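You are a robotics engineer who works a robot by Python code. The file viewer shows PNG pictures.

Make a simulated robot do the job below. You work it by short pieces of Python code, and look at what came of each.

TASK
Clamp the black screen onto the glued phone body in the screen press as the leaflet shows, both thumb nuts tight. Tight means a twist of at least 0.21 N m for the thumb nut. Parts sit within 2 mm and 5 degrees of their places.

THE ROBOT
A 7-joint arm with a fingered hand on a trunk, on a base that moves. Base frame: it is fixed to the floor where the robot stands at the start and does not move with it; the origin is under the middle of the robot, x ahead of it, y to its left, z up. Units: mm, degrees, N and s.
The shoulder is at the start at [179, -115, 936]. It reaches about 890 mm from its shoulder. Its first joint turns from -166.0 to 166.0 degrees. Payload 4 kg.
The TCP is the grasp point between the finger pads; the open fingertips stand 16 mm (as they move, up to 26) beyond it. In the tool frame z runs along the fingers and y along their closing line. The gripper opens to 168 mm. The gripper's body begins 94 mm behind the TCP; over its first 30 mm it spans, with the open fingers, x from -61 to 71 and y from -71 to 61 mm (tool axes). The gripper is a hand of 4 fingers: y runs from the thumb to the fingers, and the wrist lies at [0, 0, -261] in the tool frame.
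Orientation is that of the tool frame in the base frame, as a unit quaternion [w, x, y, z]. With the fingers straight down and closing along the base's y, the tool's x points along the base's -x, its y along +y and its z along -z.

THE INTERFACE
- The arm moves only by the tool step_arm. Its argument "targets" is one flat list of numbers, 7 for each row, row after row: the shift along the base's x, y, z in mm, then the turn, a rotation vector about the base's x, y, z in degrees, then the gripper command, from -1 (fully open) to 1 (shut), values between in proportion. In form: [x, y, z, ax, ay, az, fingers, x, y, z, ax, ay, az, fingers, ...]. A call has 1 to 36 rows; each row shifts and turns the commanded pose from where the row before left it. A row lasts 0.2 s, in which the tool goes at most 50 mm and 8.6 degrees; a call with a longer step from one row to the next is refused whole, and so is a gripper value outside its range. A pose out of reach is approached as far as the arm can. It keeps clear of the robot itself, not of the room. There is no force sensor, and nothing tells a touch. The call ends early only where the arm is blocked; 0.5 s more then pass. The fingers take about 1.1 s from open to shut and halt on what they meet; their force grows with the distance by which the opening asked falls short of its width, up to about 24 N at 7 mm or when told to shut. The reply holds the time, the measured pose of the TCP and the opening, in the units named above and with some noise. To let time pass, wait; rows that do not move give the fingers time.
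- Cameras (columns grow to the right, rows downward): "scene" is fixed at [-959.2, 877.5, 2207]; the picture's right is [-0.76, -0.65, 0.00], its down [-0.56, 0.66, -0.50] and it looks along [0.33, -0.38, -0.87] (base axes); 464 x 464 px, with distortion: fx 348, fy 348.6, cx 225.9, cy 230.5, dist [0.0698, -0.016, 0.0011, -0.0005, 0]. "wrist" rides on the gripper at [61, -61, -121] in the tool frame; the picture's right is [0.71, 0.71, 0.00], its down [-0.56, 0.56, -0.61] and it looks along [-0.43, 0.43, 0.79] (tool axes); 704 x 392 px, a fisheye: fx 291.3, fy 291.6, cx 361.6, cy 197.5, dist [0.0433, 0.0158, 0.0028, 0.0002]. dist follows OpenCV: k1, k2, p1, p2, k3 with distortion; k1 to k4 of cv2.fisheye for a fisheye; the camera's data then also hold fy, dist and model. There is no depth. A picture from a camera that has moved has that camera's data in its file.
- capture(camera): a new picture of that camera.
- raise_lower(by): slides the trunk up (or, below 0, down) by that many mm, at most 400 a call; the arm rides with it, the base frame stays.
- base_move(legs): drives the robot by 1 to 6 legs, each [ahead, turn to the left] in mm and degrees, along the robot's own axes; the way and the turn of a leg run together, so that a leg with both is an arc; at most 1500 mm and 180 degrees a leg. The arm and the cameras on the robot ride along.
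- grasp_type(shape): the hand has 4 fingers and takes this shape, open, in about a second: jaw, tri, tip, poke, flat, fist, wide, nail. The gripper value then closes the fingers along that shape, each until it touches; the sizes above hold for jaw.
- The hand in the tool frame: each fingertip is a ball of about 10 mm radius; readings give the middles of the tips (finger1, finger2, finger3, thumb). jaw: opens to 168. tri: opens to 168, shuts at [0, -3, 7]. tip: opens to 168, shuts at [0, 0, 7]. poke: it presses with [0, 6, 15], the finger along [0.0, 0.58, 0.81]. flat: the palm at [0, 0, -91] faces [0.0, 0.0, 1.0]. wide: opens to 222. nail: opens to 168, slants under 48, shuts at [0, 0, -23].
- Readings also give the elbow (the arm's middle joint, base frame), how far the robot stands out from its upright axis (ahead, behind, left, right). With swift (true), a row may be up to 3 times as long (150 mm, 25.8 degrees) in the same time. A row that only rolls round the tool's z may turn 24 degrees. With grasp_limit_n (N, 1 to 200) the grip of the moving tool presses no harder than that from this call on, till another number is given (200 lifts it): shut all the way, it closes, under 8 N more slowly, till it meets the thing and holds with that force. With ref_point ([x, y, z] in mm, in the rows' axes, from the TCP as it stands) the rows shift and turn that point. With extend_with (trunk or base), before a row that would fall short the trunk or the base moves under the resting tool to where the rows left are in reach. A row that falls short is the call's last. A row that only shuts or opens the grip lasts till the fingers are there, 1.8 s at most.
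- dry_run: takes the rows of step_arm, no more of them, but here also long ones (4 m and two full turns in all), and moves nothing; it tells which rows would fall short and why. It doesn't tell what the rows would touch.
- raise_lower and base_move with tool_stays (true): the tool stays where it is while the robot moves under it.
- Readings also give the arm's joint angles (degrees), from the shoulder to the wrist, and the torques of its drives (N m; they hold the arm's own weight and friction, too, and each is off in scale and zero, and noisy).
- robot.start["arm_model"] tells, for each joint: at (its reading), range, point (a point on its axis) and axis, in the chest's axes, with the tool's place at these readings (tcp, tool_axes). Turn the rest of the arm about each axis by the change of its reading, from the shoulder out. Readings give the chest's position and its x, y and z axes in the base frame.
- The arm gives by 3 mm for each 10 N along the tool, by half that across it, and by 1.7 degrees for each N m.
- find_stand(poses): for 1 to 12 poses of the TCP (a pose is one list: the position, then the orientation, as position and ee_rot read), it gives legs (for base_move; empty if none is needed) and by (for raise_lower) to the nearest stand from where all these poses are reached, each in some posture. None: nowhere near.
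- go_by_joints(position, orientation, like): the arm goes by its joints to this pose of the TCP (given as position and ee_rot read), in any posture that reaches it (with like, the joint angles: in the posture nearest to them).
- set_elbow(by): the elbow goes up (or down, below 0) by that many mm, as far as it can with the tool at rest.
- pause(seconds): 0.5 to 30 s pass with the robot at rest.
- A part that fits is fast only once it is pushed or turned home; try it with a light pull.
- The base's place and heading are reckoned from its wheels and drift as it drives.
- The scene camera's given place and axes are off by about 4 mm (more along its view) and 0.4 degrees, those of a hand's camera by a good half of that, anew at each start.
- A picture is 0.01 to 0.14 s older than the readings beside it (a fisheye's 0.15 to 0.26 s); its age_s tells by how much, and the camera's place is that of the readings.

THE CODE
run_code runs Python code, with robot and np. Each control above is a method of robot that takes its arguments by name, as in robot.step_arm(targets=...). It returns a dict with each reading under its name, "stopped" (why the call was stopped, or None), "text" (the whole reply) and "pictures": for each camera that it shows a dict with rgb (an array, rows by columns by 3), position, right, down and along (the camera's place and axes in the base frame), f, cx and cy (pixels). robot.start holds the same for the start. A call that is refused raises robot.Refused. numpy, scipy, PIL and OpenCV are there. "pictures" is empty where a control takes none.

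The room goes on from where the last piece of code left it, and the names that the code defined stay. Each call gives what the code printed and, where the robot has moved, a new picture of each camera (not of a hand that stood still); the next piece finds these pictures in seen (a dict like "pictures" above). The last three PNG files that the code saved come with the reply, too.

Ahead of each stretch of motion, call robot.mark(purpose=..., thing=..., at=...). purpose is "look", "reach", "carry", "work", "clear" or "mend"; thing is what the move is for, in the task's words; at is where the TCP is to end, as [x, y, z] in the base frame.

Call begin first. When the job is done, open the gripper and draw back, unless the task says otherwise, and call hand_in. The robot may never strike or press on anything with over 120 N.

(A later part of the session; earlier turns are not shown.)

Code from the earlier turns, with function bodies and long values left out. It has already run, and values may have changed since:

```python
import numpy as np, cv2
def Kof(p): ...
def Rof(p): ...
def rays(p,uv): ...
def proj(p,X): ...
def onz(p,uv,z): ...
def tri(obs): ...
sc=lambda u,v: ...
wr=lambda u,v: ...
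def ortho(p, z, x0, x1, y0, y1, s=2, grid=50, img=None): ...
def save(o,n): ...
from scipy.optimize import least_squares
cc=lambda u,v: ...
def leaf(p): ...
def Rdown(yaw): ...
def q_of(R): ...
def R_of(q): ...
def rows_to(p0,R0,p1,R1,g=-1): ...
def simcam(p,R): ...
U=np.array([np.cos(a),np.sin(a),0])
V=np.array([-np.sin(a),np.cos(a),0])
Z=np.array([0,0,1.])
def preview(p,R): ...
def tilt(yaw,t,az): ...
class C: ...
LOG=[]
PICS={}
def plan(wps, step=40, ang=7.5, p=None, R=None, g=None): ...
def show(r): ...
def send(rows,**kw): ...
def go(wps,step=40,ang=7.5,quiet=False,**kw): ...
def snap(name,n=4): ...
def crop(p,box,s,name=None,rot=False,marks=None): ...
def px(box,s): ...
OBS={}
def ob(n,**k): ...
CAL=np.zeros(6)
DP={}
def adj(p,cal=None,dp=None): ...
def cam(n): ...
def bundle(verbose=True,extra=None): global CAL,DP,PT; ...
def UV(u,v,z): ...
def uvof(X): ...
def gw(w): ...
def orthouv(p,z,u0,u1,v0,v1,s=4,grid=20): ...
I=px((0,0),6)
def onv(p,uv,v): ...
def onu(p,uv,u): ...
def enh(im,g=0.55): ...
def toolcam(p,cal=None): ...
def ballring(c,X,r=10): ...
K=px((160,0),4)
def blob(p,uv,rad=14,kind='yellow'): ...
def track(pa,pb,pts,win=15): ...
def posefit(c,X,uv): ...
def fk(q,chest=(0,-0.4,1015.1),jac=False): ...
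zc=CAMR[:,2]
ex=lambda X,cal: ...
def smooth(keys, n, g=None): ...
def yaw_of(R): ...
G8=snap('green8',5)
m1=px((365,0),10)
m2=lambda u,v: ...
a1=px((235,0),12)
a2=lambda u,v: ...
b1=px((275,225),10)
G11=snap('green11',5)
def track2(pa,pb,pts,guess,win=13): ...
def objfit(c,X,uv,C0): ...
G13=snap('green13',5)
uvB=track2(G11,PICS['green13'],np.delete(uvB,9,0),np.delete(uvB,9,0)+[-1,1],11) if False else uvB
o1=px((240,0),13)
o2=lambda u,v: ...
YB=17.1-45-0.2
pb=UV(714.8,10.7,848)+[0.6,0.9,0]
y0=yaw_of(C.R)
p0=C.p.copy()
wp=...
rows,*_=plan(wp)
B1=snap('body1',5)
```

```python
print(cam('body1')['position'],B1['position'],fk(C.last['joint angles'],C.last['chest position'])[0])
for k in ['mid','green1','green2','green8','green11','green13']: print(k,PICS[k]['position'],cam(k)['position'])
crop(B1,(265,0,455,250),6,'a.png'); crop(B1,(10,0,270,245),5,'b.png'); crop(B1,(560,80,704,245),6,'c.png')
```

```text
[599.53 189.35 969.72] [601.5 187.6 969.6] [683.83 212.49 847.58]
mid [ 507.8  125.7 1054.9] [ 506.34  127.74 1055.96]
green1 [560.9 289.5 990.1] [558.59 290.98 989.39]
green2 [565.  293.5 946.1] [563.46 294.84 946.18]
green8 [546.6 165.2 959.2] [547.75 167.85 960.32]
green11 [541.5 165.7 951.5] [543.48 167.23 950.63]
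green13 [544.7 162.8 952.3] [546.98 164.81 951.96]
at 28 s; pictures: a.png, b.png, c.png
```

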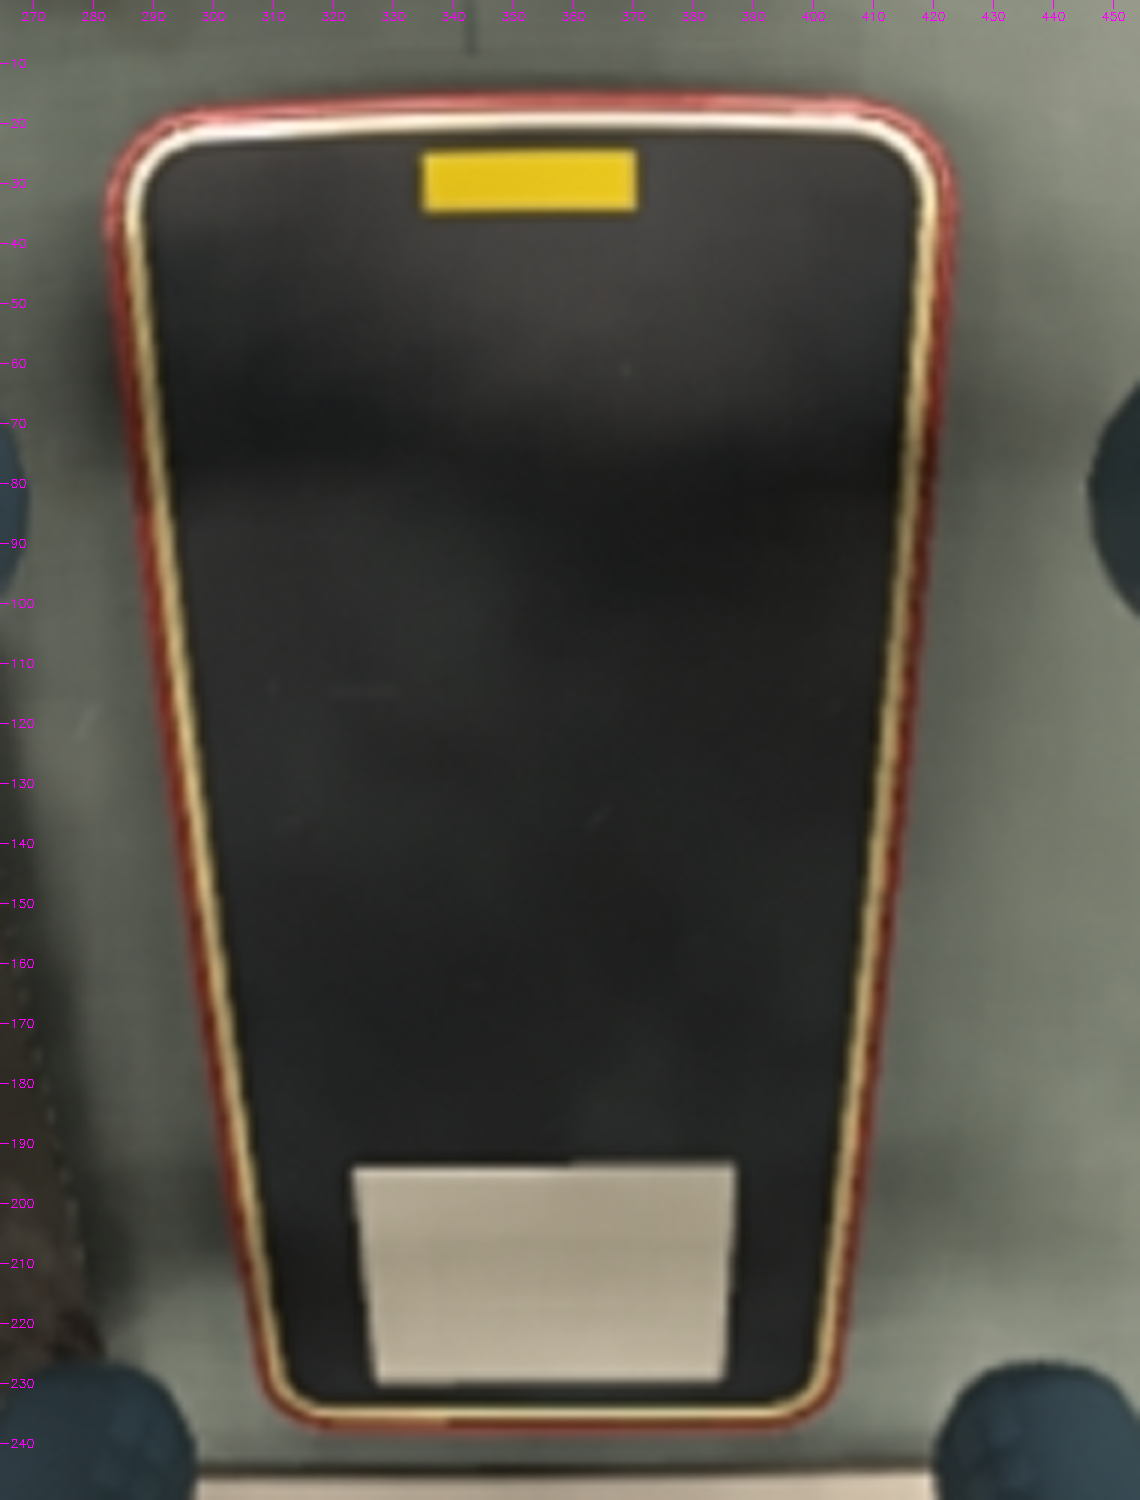

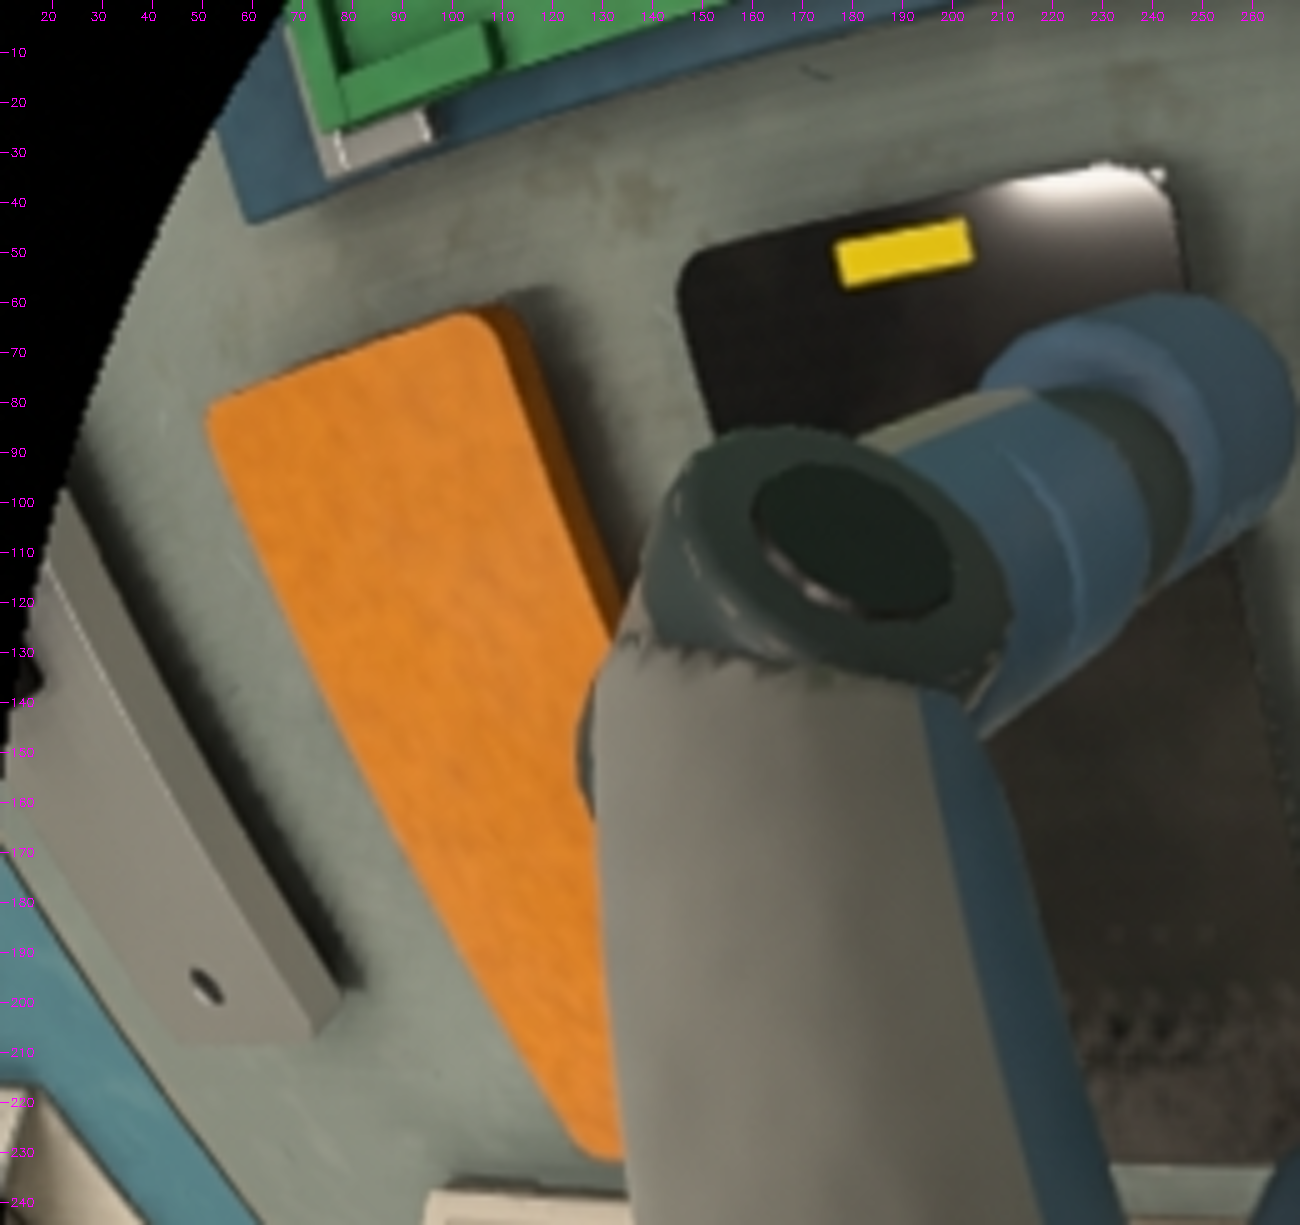

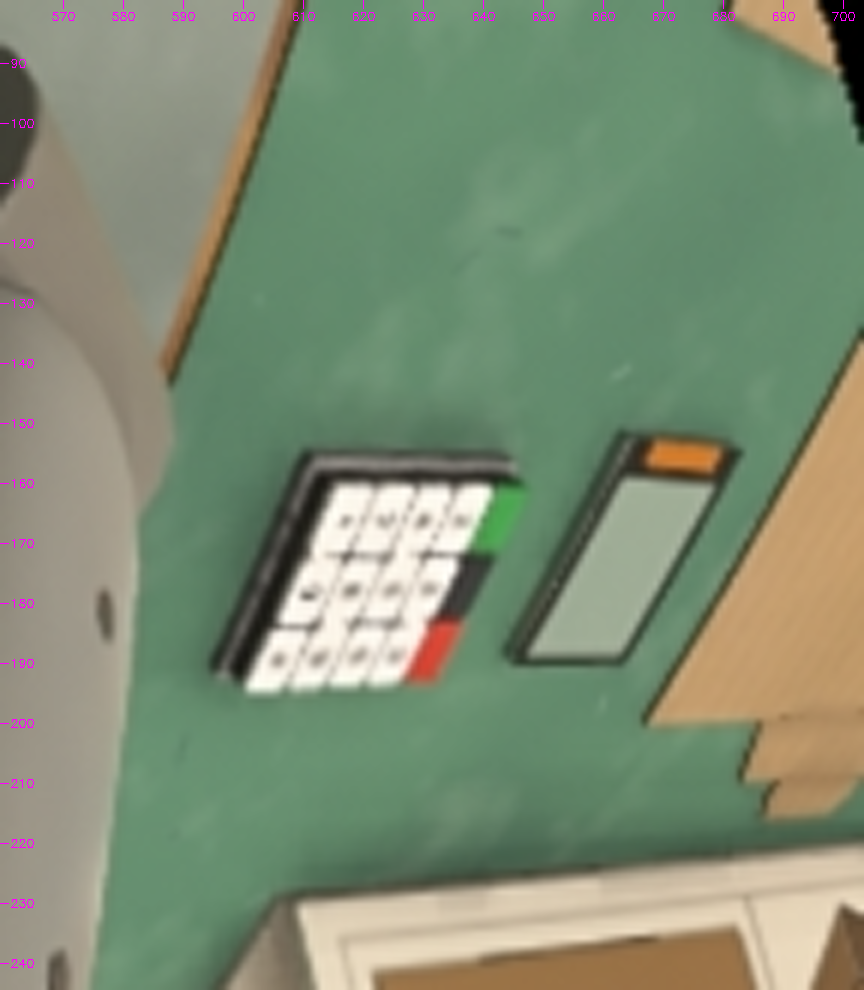

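```python
B1b=snap('body1b',3); print(B1b['age_s'],np.abs(B1b['rgb'].astype(float)-B1['rgb']).mean(), track(B1,B1b,[(353,30),(324,195),(387,230)])-[(353,30),(324,195),(387,230)])
N1=px((265,0),6);N2=px((10,0),5);N3=px((560,80),6)
ob('body yellow',body1=blob(B1,N1(530,180),24)); ob('scr yellow',body1=blob(B1,N2(903,252),22))
ob('grey a',body1=N1(351,1166)); ob('grey b',body1=N1(737,1162)); ob('grey c',body1=N1(723,1382)); ob('grey d',body1=N1(376,1384))
ob('leaf BR',body1=N2(429,1192)); ob('card4',body1=N3(644,722),green2=px((560,0),5)(292,1123)); ob('orange lcd',body1=N3(684,456),green2=px((560,0),5)(291,864)); ob('key red',body1=N3(434,652))
ob('bar holeF',body1=N2(207,986),green1=I(116,1169))
ob('card2',green2=px((560,0),5)(278,382)); ob('card3',green2=px((560,0),5)(608,499))
ob('g farL end2',green2=px((0,0),5)(492,137)); ob('g farL c',green2=px((0,0),5)(645,108)); ob('base farL',green2=px((0,0),5)(870,62))
bundle(False,ex)
for k in DP: print(k,DP[k])
for n in PT: 
    if n.startswith(('grey','leaf','body','scr','bar','card','key')): print(n,uvof(PT[n]),{k:round(float(np.linalg.norm(proj(cam(k),PT[n])[0]-uv)),1) for k,uv in OBS[n].items()})
```

```text
0.195 5.389879744511441 [[ 0.44 -0.01]
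 [ 0.01  0.01]
 [-0.01  0.  ]]
CAL [ 0.08 -0.17 -0.04  2.17 -0.67 -0.82] sd [0.1  0.09 0.12 0.46 0.41 0.36]
body1 [ 0.16 -0.03 -0.39  0.28  0.9   3.61]
green1 [-0.16  0.11  0.13 -0.62 -0.39 -1.39]
green11 [-0.02  0.01  0.04  0.24 -0.47 -1.2 ]
green13 [ 0.04 -0.01  0.03  0.52 -0.01 -0.61]
green2 [-0.02  0.1   0.11  0.29 -1.09 -0.08]
green8 [-0.01  0.02 -0.02 -0.57  0.62  0.84]
leaf [ 0.01  0.08 -0.03 -1.3  -0.15 -0.05]
mid [ 0.12 -0.33 -0.04  0.47  0.25  0.68]
start [ 0.   -0.1  -0.01  0.15  0.25  0.25]
body yellow [644.4    9.61 814.19] {'leaf': 0.3, 'start': 0.4, 'mid': 0.2, 'green1': 0.1, 'green2': 0.2, 'body1': 0.1}
grey a [747.7  -11.41 817.28] {'leaf': 0.3, 'start': 0.4, 'mid': 0.2, 'body1': 0.0}
grey b [749.98  32.64 813.58] {'leaf': 0.4, 'start': 0.5, 'mid': 0.4, 'green1': 0.1, 'body1': 0.3}
grey c [784.54  33.48 814.2 ] {'leaf': 0.7, 'start': 0.6, 'mid': 0.8, 'green1': 0.2, 'body1': 1.0}
grey d [782.77 -11.16 816.36] {'leaf': 0.3, 'start': 0.2, 'mid': 0.1, 'body1': 0.0}
leaf BL [812.68 133.26 802.82] {'leaf': 0.7, 'start': 0.4, 'green1': 0.1, 'green2': 0.3}
key red [747.03 265.89 808.38] {'leaf': 0.2, 'start': 0.3, 'body1': 0.0}
card [573.46 272.43 802.07] {'leaf': 0.2, 'start': 0.3, 'mid': 0.3}
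scr yellow [648.21 -86.21 808.77] {'mid': 0.1, 'start': 0.2, 'green1': 0.2, 'green2': 0.4, 'green8': 0.5, 'green11': 0.4, 'green13': 0.2, 'body1': 0.5}
card2 [645.64 274.16 800.99] {'mid': 0.1, 'leaf': 0.5, 'green1': 0.3, 'green2': 0.0}
card3 [649.45 346.27 803.03] {'mid': 0.2, 'leaf': 0.3, 'green1': 0.1, 'green2': 0.2}
card4 [764.41 346.41 804.83] {'mid': 0.2, 'leaf': 0.1, 'green1': 0.6, 'body1': 0.3, 'green2': 0.3}
bar nearR [ 539.61 -332.02  816.26] {'mid': 0.1, 'start': 0.1}
scr hl1 [ 645.05 -120.03  805.78] {'mid': 0.2, 'start': 0.3}
scr hl2 [643.54 -52.92 807.15] {'green1': 0.0, 'mid': 0.0}
card5 [764.05 519.62 802.54] {'green1': 0.1, 'mid': 0.1}
leaf BR [ 813.82 -276.52  808.08] {'green1': 0.0, 'body1': 0.0}
scratch [675.92  67.54 798.9 ] {'green2': 0.1, 'green1': 0.2}
bar holeF [ 745.63 -280.88  822.41] {'body1': 0.1, 'green1': 0.2}
at 28 s; pictures: none, as the robot has not moved
```

```python
r=robot.pause(seconds=0.5); show(r)
B2=snap('body2',4)
ns=[n for n in OBS if 'body1' in OBS[n]]
q=track(B1,B2,[OBS[n]['body1'] for n in ns],17)
print((q-np.array([OBS[n]['body1'] for n in ns])).T)
print(B2['position'])
```

```text
t 28.2 pos [684.0, 213.0, 848.5] cmd [683.3  212.98 848.  ] dRot [ 0.03  0.11 -0.14] w 125.1 stopped None
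  tips [[72.5, 0.7, 6.9], [0.0, 71.5, 6.3], [-70.7, 0.1, 7.3], [-0.3, -71.6, 7.0]] 
  q [-16.7, -2.8, 45.5, 64.7, -0.2, 69.9, -42.2] tau [-0.07, 0.5, -19.43, -8.26, 0.03, -0.1, 0.02] chest [0.1, -0.4, 1016.0]
[[-11.34  -1.34  -0.07  -0.81  -1.58   1.44   1.56  -5.26   0.54  -4.47  -5.24]
 [  0.82   3.89   4.27   4.55   3.85   5.64   6.01  -0.29   5.61   0.38  -0.21]]
[601.1 187.6 969.9]
at 28 s; pictures: scene, wrist
```

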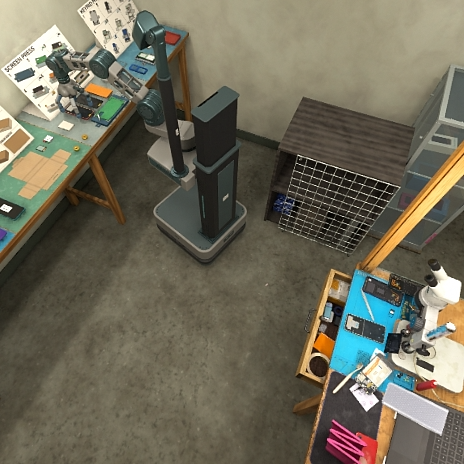

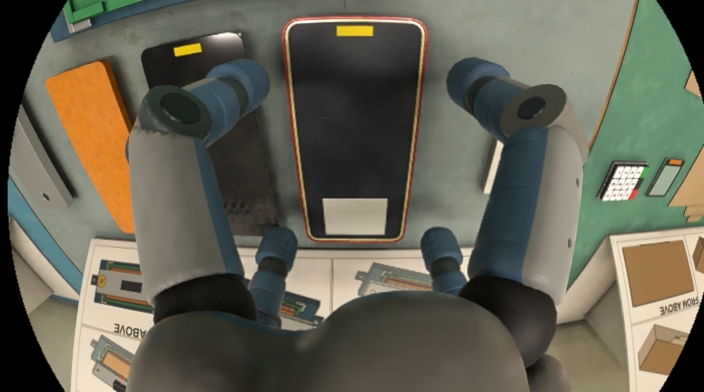

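```python
STALE={'leaf','mid','green1','green2','green8','body1'}
def bundle(verbose=False,extra=None):
    global CAL,DP,PT,SD
    names=[n for n in OBS if len(OBS[n])>1]; pics=sorted({k for n in names for k in OBS[n]})
    X0=np.array([PT[n] if n in PT else tri([(PICS[k],uv) for k,uv in OBS[n].items()])[0] for n in names])
    idx={k:[i for i,n in enumerate(names) if k in OBS[n]] for k in pics}
    uvs={k:np.array([OBS[names[i]][k] for i in idx[k]]) for k in pics}
    sg=np.array([[.4]*3+[2.5]*3 if k in STALE else [.08]*3+[.5]*3 for k in pics])
    def f(x):
        cal=x[:6]; dps=x[6:6+6*len(pics)].reshape(-1,6); X=x[6+6*len(pics):].reshape(-1,3)
        res=[cal[:3]/0.25,cal[3:]/2.0,(dps/sg).ravel()]
        for j,k in enumerate(pics): res.append(((proj(adj(PICS[k],cal,dps[j]),X[idx[k]])-uvs[k])/0.35).ravel())
        if extra: res.append(extra(dict(zip(names,X)),cal))
        return np.concatenate(res)
    r=least_squares(f,np.r_[CAL,np.concatenate([DP.get(k,np.zeros(6)) for k in pics]),X0.ravel()],loss='soft_l1',f_scale=2,max_nfev=40)
    CAL=r.x[:6]; DP=dict(zip(pics,r.x[6:6+6*len(pics)].reshape(-1,6))); PT=dict(zip(names,r.x[6+6*len(pics):].reshape(-1,3)))
    sd=np.sqrt(np.diag(np.linalg.inv(r.jac.T@r.jac))); SD=dict(zip(names,sd[6+6*len(pics):].reshape(-1,3)))
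    print('CAL',CAL,'sd',sd[:6])
    if verbose:
        for k in pics: print(k,DP[k])
def rep(*pre):
    for n in PT:
        if n.startswith(pre): print(n,uvof(PT[n]),'sdz %.1f'%SD[n][2],{k:round(float(np.linalg.norm(proj(cam(k),PT[n])[0]-uv)),1) for k,uv in OBS[n].items()})
q=track2(B1,B2,[OBS[n]['body1'] for n in ns],q,13)
for n,uv in zip(ns,q): ob(n,body2=tuple(uv))
ob('body yellow',body2=blob(B2,(355,31),26)); ob('scr yellow',body2=blob(B2,(187,50),22))
ex2=lambda X,cal: np.array([(cal[3:]@zc)/1.5])
bundle(True,ex2); rep('grey','body','scr','base','g ','stud','card','key','orange','green','hole','nut','bar','hdl','mat')
save(orthouv(cam('body2'),PT['body yellow'][2],625,810,-70,80,7,10),'a.png')
```

```text
CAL [ 0.1  -0.07  0.13  2.76 -0.07 -0.44] sd [0.11 0.12 0.17 0.59 0.85 0.99]
body1 [ 0.04  0.04 -0.65 -0.48  0.97  4.94]
body2 [ 0.02  0.03  0.17 -0.05 -0.05 -0.1 ]
green1 [-0.15  0.17  0.05 -1.13 -1.21 -0.94]
green11 [-0.02  0.01  0.01 -0.07 -0.25 -0.36]
green13 [ 0.02 -0.02 -0.01  0.28  0.19 -0.01]
green2 [ 0.02  0.35  0.03  0.22 -2.12  0.57]
green8 [-0.04  0.09 -0.09 -0.75  1.04  1.98]
leaf [-0.03 -0.01 -0.16 -3.3   0.19  0.55]
mid [ 0.2  -0.43 -0.13 -0.65 -0.36  0.99]
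start [ 0.   -0.05 -0.07  0.08  0.15  0.19]
body yellow [644.13   9.61 815.57] sdz 1.4 {'leaf': 0.1, 'start': 0.6, 'mid': 0.7, 'green1': 0.4, 'green2': 0.1, 'body1': 0.3, 'body2': 0.4}
grey a [747.77 -11.76 818.14] sdz 1.8 {'leaf': 0.3, 'start': 0.5, 'mid': 0.2, 'body1': 0.0, 'body2': 0.1}
grey b [749.78  32.22 814.6 ] sdz 1.5 {'leaf': 0.3, 'start': 0.5, 'mid': 0.4, 'green1': 0.3, 'body1': 0.2, 'body2': 0.2}
grey c [784.91  32.66 814.66] sdz 1.6 {'leaf': 1.0, 'start': 0.4, 'mid': 1.2, 'green1': 0.3, 'body1': 0.4, 'body2': 0.6}
grey d [782.6  -11.56 817.42] sdz 1.9 {'leaf': 0.3, 'start': 0.2, 'mid': 0.1, 'body1': 0.0, 'body2': 0.1}
green near L [624.55 165.19 814.86] sdz 1.6 {'leaf': 0.1, 'start': 0.3, 'green1': 0.5, 'green2': 0.5}
green far R [791.8   77.63 815.61] sdz 1.7 {'leaf': 0.7, 'start': 0.7, 'green1': 0.5, 'green2': 0.5}
hole a [635.26 133.63 815.  ] sdz 1.6 {'leaf': 0.2, 'start': 0.7, 'green1': 0.3, 'green2': 0.3}
hole b [635.74 153.57 812.17] sdz 1.6 {'leaf': 0.4, 'start': 0.4, 'green1': 0.3, 'green2': 0.1}
key red [747.97 266.07 808.04] sdz 2.0 {'leaf': 0.2, 'start': 0.2, 'body1': 0.1, 'body2': 0.1}
orange lcd [711.15 308.78 805.12] sdz 1.9 {'leaf': 0.2, 'start': 0.6, 'mid': 0.2, 'body1': 0.2, 'green2': 0.2, 'body2': 0.0}
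card [573.53 271.58 802.42] sdz 2.3 {'leaf': 0.2, 'start': 0.2, 'mid': 0.3}
nut2 [563.44 241.73 813.28] sdz 2.2 {'leaf': 0.1, 'start': 0.0, 'mid': 0.1}
scr yellow [647.84 -86.29 810.1 ] sdz 1.4 {'mid': 0.2, 'start': 0.2, 'green1': 0.2, 'green2': 0.3, 'green8': 0.6, 'green11': 0.2, 'green13': 0.1, 'body1': 0.1, 'body2': 0.2}
studL [568.77  19.42 858.94] sdz 1.9 {'mid': 0.0, 'start': 0.0}
studR [ 571.28 -177.38  859.25] sdz 1.6 {'mid': 0.1, 'start': 0.2}
base farL [619.05  35.56 812.98] sdz 1.4 {'mid': 0.1, 'start': 0.6, 'green1': 0.3, 'green2': 0.1}
base nearR [ 521.62 -193.62  813.79] sdz 1.4 {'mid': 0.3, 'start': 0.1, 'green13': 0.1, 'green11': 0.2}
g farL end [597.16   8.67 818.16] sdz 2.2 {'mid': 0.1, 'start': 0.2}
g farL end2 [616.2   -9.21 817.55] sdz 1.4 {'mid': 0.2, 'start': 0.3, 'green1': 0.3, 'green13': 0.1, 'green11': 0.2, 'green2': 0.1}
g nearL end [540.49   8.42 816.98] sdz 1.9 {'mid': 0.0, 'start': 0.0}
g nearR end2 [ 524.29 -149.46  816.87] sdz 1.6 {'mid': 0.0, 'start': 0.0}
g nearR c [ 522.51 -170.4   816.85] sdz 1.6 {'mid': 0.2, 'start': 0.3}
nut1 [574.78 155.72 814.03] sdz 2.2 {'mid': 0.0, 'start': 0.0}
card2 [645.42 272.99 801.86] sdz 1.9 {'mid': 0.0, 'leaf': 0.4, 'green1': 0.4, 'green2': 0.2}
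card3 [649.14 344.23 804.15] sdz 2.1 {'mid': 0.2, 'leaf': 0.1, 'green1': 0.1, 'green2': 0.1}
card4 [765.34 347.13 803.81] sdz 2.1 {'mid': 0.3, 'leaf': 0.4, 'green1': 0.3, 'body1': 0.0, 'green2': 0.5, 'body2': 0.2}
mat gap [509.91 191.37 796.63] sdz 2.1 {'mid': 0.1, 'start': 0.2}
bar nearR [ 539.53 -331.35  818.18] sdz 1.8 {'mid': 0.0, 'start': 0.0}
hdl farR [ 680.97 -307.41  838.33] sdz 3.5 {'mid': 0.2, 'leaf': 0.2}
hdl farL [ 682.48 -291.1   835.2 ] sdz 3.5 {'mid': 0.1, 'leaf': 0.1}
hdl farLb [ 681.55 -290.3   819.04] sdz 3.7 {'mid': 0.0, 'leaf': 0.0}
scr hl1 [ 644.78 -120.09  807.34] sdz 2.1 {'mid': 0.2, 'start': 0.3}
scr hl2 [643.35 -53.16 808.46] sdz 1.5 {'green1': 0.0, 'mid': 0.1}
hole c [669.16 153.09 812.93] sdz 2.1 {'green1': 0.4, 'start': 0.1, 'green2': 0.3}
hole d [668.67 133.3  813.98] sdz 2.0 {'green1': 0.1, 'start': 0.4, 'green2': 0.0}
green near R [623.74  78.84 815.86] sdz 1.5 {'green1': 0.3, 'mid': 0.2, 'start': 0.7, 'green2': 0.2}
green far L [794.81 164.06 812.93] sdz 2.4 {'green1': 0.3, 'start': 0.2, 'green2': 0.3}
card5 [762.19 514.32 804.22] sdz 5.8 {'green1': 0.0, 'mid': 0.0}
g farL c [617.99  11.74 817.5 ] sdz 1.4 {'green1': 0.1, 'mid': 0.0, 'green2': 0.0}
orange farL [ 790.43 -145.51  815.44] sdz 1.6 {'green1': 0.1, 'leaf': 0.1}
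orange farR [ 795.12 -213.33  813.94] sdz 1.7 {'green1': 0.1, 'leaf': 0.1}
scratch [675.81  66.88 799.32] sdz 3.7 {'green2': 0.1, 'green1': 0.1}
bar holeF [ 749.21 -293.53  818.91] sdz 3.6 {'body1': 0.1, 'green1': 0.1, 'body2': 0.1}
at 28 s; pictures: a.png
```

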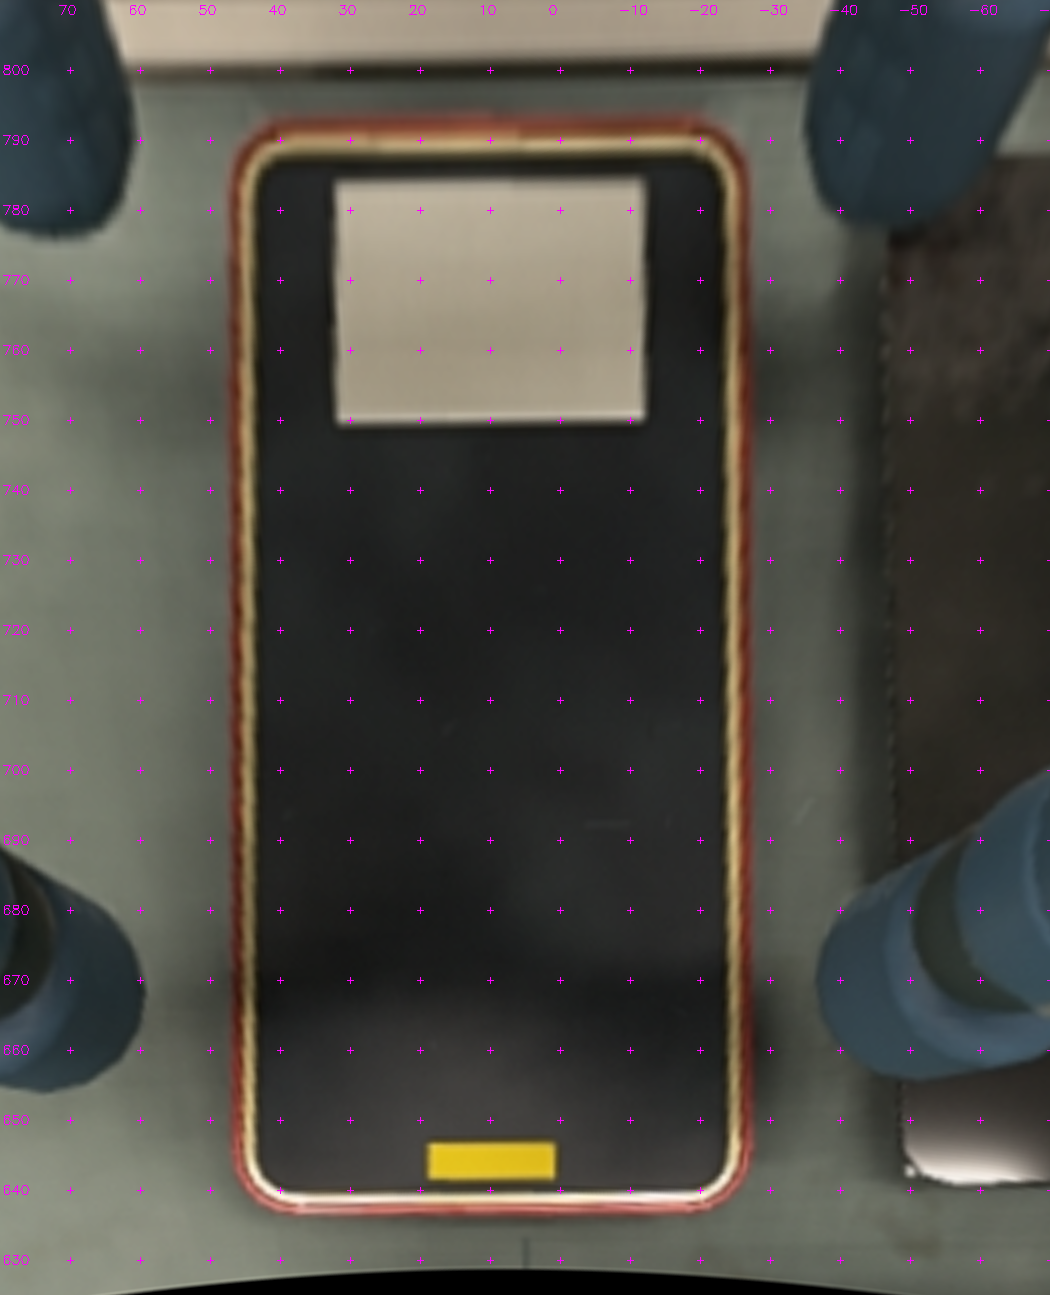

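```python
def settle(): 
    r=robot.pause(seconds=0.5); C.last=r; LOG.append(r); return r
p=C.p-V*1.9; p2=p.copy(); p2[2]=821.3; YB-=0.6
robot.mark(purpose='reach',thing='phone body',at=list(p2))
r=go([(p-[0,0,9],Rdown(YB),gw(120.5)),(p2+[0,0,3],None,None,8),(p2,None,None),(None,None,None)])
B3=snap('body3',4)
crop(B3,(160,0,560,300),4,'a.png')
```

```text
t 29.2 pos [684.2, 211.1, 820.1] cmd [683.83 211.16 821.3 ] dRot [ 0.03  0.11 -0.01] w 121.4 stopped None
  tips [[70.0, 0.2, 7.4], [0.0, 69.8, 7.0], [-69.1, 0.7, 6.6], [0.0, -71.1, 6.9]] 
  q [-16.5, -2.8, 47.6, 66.7, -0.1, 65.9, -41.8] tau [-0.1, 0.44, -19.71, -7.8, 0.04, -0.13, 0.02] chest [0.1, -0.3, 1016.0]
at 29 s; pictures: scene, wrist, a.png
```

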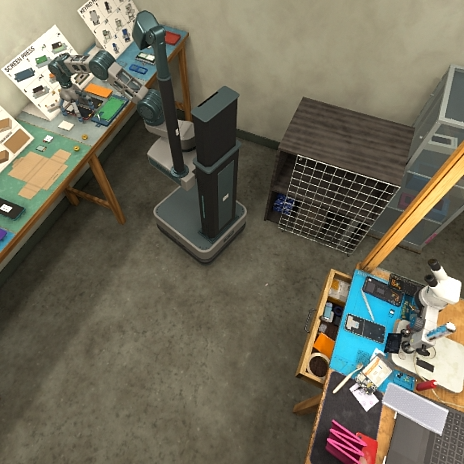

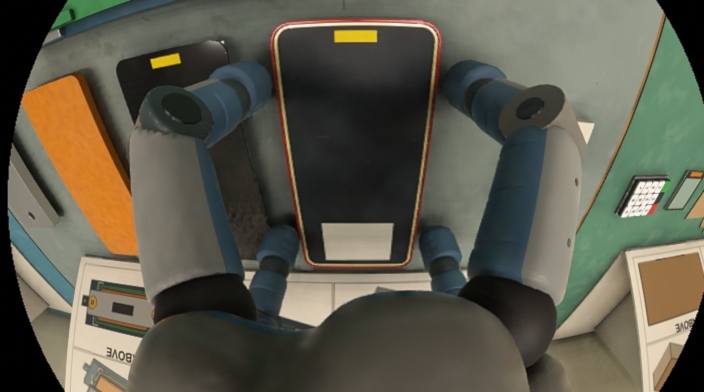

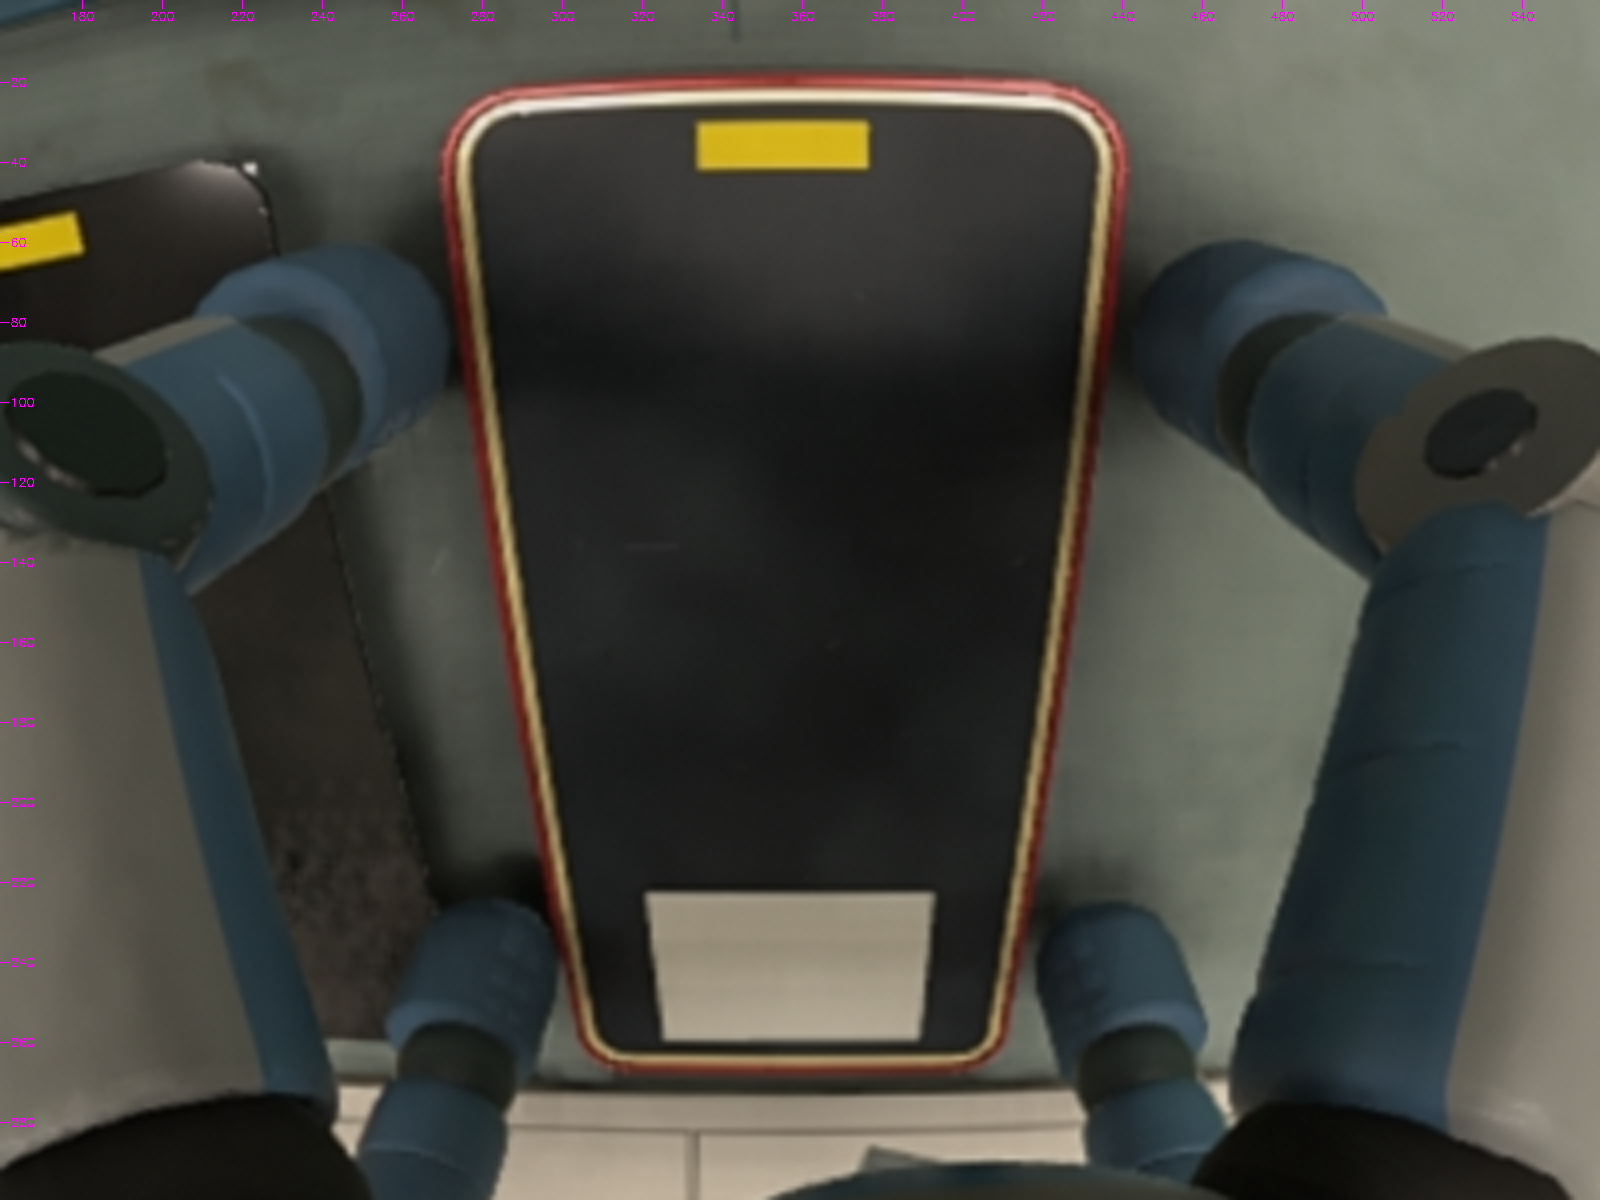

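```python
r=go([(None,None,gw(98))],grasp_limit_n=10)
B4=snap('body4',4)
crop(B4,(160,0,560,300),4,'a.png')
```

```text
t 30.2 pos [684.1, 211.1, 820.2] cmd [683.83 211.16 821.3 ] dRot [ 0.03  0.11 -0.01] w 105.9 stopped None
  tips [[62.1, -0.1, 6.7], [-0.3, 62.7, 7.3], [-63.1, 0.0, 6.6], [-0.7, -61.8, 7.4]] 
  q [-16.5, -2.8, 47.5, 66.8, -0.2, 65.8, -41.8] tau [0.29, 0.48, -19.93, -8.16, -0.1, -0.14, 0.01] chest [0.1, -0.4, 1016.0]
at 30 s; pictures: scene, wrist, a.png
```

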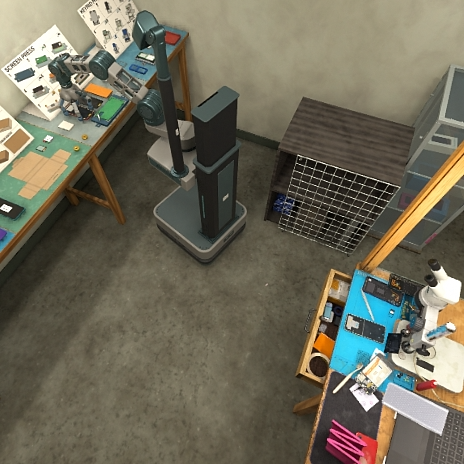

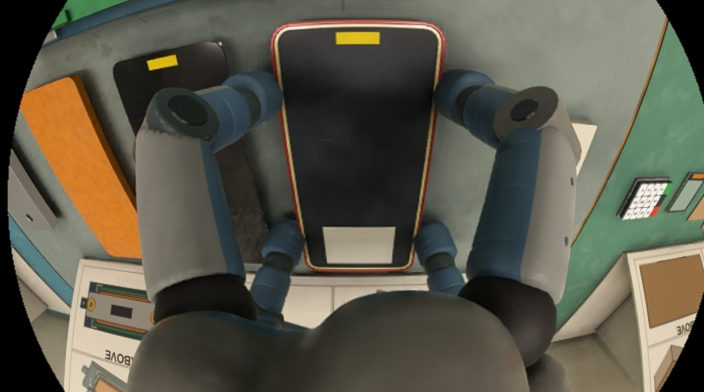

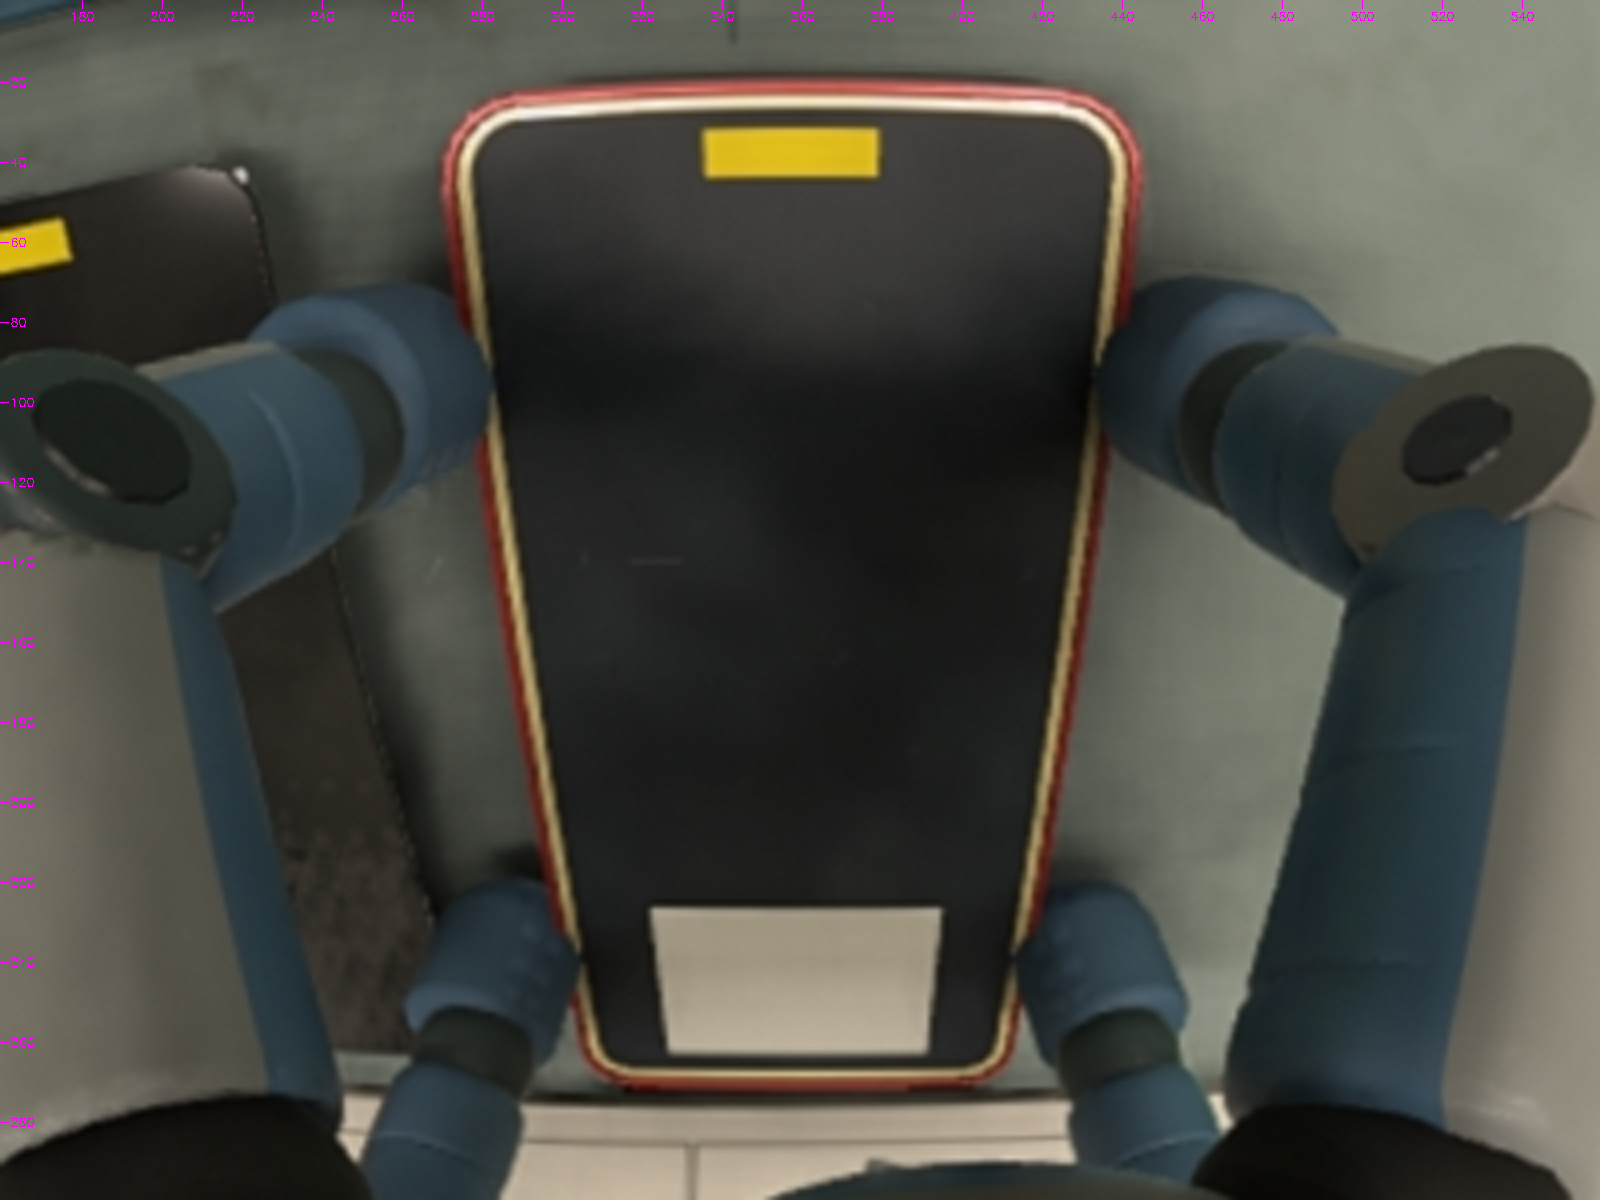

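```python
from scipy import ndimage as ni
def sample(p,X,ch):
    uv=proj(p,X); im=ch(p['rgb'].astype(float))
    return ni.map_coordinates(im,[uv[:,1],uv[:,0]],order=3,mode='nearest'),uv
gray=lambda a:a.mean(2); greenc=lambda a:a[...,1]
def findline(p,A_,B_,n,kind,ch=gray,half=2.5,N=12):
    # search along the normal n for a ridge (+/-) or step (up/down); returns found 3D points
    out=[]; s=np.arange(-half,half+.01,.05)
    for t in np.linspace(0,1,N):
        X0=A_+(B_-A_)*t; d=(B_-A_)/np.linalg.norm(B_-A_)
        v=np.mean([sample(p,X0+d*k+s[:,None]*n,ch)[0] for k in(-.6,0,.6)],0); v=ni.gaussian_filter1d(v,5)
        f={'ridge':v,'valley':-v,'up':np.gradient(v),'down':-np.gradient(v)}[kind]
        out.append(X0+s[np.argmax(f)]*n)
    return np.array(out)
def rectfit(sides,C0,e1,e2):
    # sides: dict 'a+','a-' (ends, along e1), 'b+','b-' (long sides) -> points ; returns centre, angle, half sizes
    def f(x):
        c=C0+e1*x[0]+e2*x[1]; t=np.radians(x[2]); a=e1*np.cos(t)+e2*np.sin(t); b=-e1*np.sin(t)+e2*np.cos(t); r=[]
        for k,Pp in sides.items():
            ax,h=(a,x[3]) if k[0]=='a' else (b,x[4]); r.append((Pp-c)@ax-(h if k[1]=='+' else -h))
        return np.concatenate(r)
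    r=least_squares(f,[0,0,0,75,35],loss='soft_l1',f_scale=.2)
    return C0+e1*r.x[0]+e2*r.x[1],r.x[2],r.x[3:]*2,np.median(np.abs(r.fun))
def bead(p,C0,e1,e2,spans=((-66,-50),(-25,22))):
    S={}
    for sg,k in((1,'+'),(-1,'-')):
        S['a'+k]=findline(p,C0+e1*75.3*sg-e2*24,C0+e1*75.3*sg+e2*24,e1,'ridge',greenc,3)
        S['b'+k]=np.vstack([findline(p,C0+e2*34.7*sg+e1*a,C0+e2*34.7*sg+e1*b,e2,'ridge',greenc,2.5,8) for a,b in spans])
    return rectfit(S,C0,e1,e2)
E1=np.array([-1,1,0])/2**.5; E2=np.array([1,1,0])/2**.5   # tool frame: away from the camera, picture right
print('on bench',(lambda r:(uvof(r[0]),*r[1:]))(bead(cam('body2'),UV(714.7,10,815.5),U,V,((-66,0),(0,66)))))
for zt in(5,5.8,6.5):
    r=bead(toolcam(B4),np.array([0,0,zt])+E2*1.0,E1,E2); print(zt,r[0]@E1,r[0]@E2,*r[1:])
c=cam('green13'); zm=822.2
pts=uvof(onz(c,[a1(395,205),a1(1118,143),a2(298,742),a2(1022,797),b1(1346,385),b1(981,391),b1(658,389),b1(291,381)],zm)); print(pts)
pts=uvof(onz(c,[a1(236,52),a2(1178,650),b1(1415,425),b1(224,420)],zm)); print(pts,pts.mean(0))
```

```text
on bench (array([714.15,   9.9 , 815.5 ]), np.float64(0.16480239699488017), array([150.71,  69.42]), np.float64(0.039428987961422024))
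5 -1.0964813217998801 1.1047054087048476 0.1301674676752087 [150.25  69.01] 0.041267489745425934
5.8 -0.5590972431674667 1.095228317972401 0.13360716896832367 [151.2   69.45] 0.031749681239453764
6.5 -0.08399125027236809 1.0890496934483316 0.1288842910706453 [152.03  69.83] 0.036132040115692377
[[ 532.13   -2.73  822.2 ]
 [ 557.91   -1.77  822.2 ]
 [ 581.25   -1.34  822.2 ]
 [ 606.82   -1.16  822.2 ]
 [ 609.14 -156.35  822.2 ]
 [ 583.3  -157.05  822.2 ]
 [ 560.63 -157.4   822.2 ]
 [ 534.51 -157.79  822.2 ]]
[[ 526.7     3.25  822.2 ]
 [ 611.86    4.75  822.2 ]
 [ 614.85 -160.98  822.2 ]
 [ 529.01 -162.59  822.2 ]] [570.61 -78.89 822.2 ]
at 30 s; pictures: none, as the robot has not moved
```

```python
def sideview(p,fix,val,a0,a1,z0,z1,s=14):
    aa=np.arange(a0,a1,1/s); zz=np.arange(z1,z0,-1/s)
    A_,Z_=np.meshgrid(aa,zz); X=(U*val+A_.reshape(-1,1)*V if fix=='u' else V*val+A_.reshape(-1,1)*U)+Z_.reshape(-1,1)*Z
    uv=proj(p,X).reshape(*A_.shape,2).astype(np.float32); o=enh(cv2.remap(np.ascontiguousarray(p['rgb']),uv[...,0],uv[...,1],cv2.INTER_CUBIC),.6)
    for z in range(int(z0)+1,int(z1)+1):
        r=int((z1-z)*s); cv2.line(o,(0,r),(20 if z%5==0 else 8,r),(255,0,255),1)
        if z%5==0: cv2.putText(o,str(z),(22,r+4),0,.45,(255,0,255),1)
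    return o
ims=[sideview(cam('green11'),'u',636.7,-20,10,795,830),sideview(cam('green2'),'v',46.7,700,730,795,830),sideview(cam('green11'),'u',641,-100,-70,795,830)]
ims2=[sideview(cam('green2'),'v',-51.5,670,700,795,830),sideview(cam('body2'),'v',-146.5,650,680,795,830),sideview(cam('green2'),'v',-145.5,720,750,795,830)]
save(np.vstack([np.hstack(ims),np.hstack(ims2)]),'a.png')
```

```text
at 30 s; pictures: a.png
```

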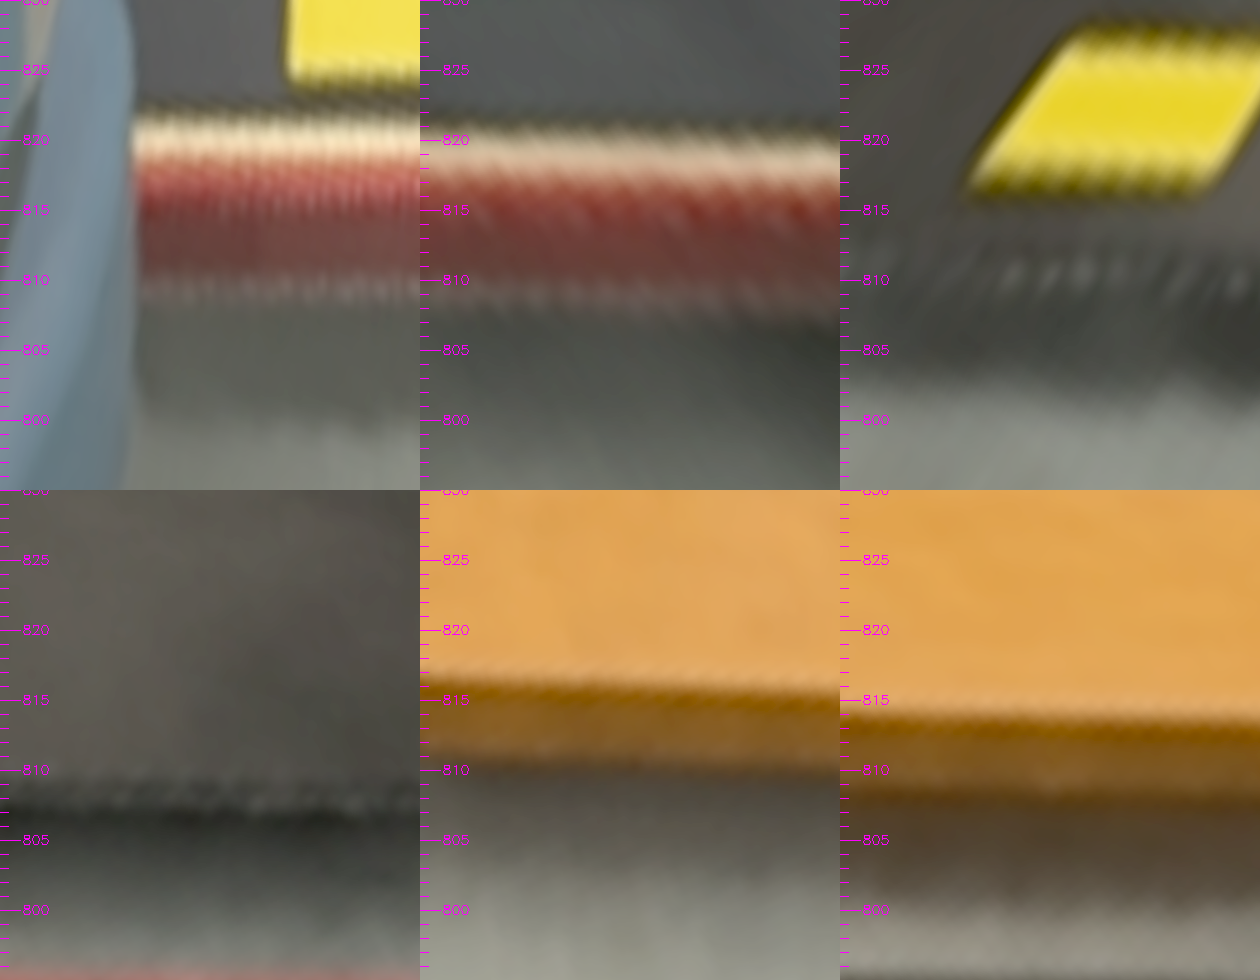

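```python
robot.mark(purpose='mend',thing='phone body',at=list(C.p+[0,0,2.5]))
r=go([(None,None,gw(108)),(None,None,gw(115)),(C.p+[0,0,2.5],None,None),(None,None,None)],quiet=True)
r=go([(None,None,gw(99))],grasp_limit_n=8)
B5=snap('body5',4)
for zt in(7.5,8.3):
    r=bead(toolcam(B5),np.array([0,0,zt])+E2*1.0,E1,E2); print(zt,r[0]@E1,r[0]@E2,*r[1:])
crop(B5,(160,0,560,300),4,'a.png')
```

```text
t 32.7 pos [683.6, 212.5, 823.1] cmd [683.83 211.16 823.8 ] dRot [0.03 0.11 0.1 ] w 104.5 stopped None
  tips [[63.0, 0.1, 6.4], [0.3, 63.2, 6.8], [-62.0, 0.6, 8.0], [-0.2, -62.1, 6.5]] 
  q [-16.5, -2.8, 47.3, 66.7, -0.1, 66.1, -41.9] tau [-0.05, 0.5, -19.27, -8.52, 0.18, -0.06, -0.03] chest [0.1, -0.3, 1016.0]
7.5 -0.84879918784009 1.3576144992104113 -0.006548367198905677 [150.42  69.  ] 0.03972017900777303
8.3 -0.3131541324469499 1.3693344273179715 0.013712302045863376 [151.34  69.43] 0.04104345263264264
at 33 s; pictures: scene, wrist, a.png
```

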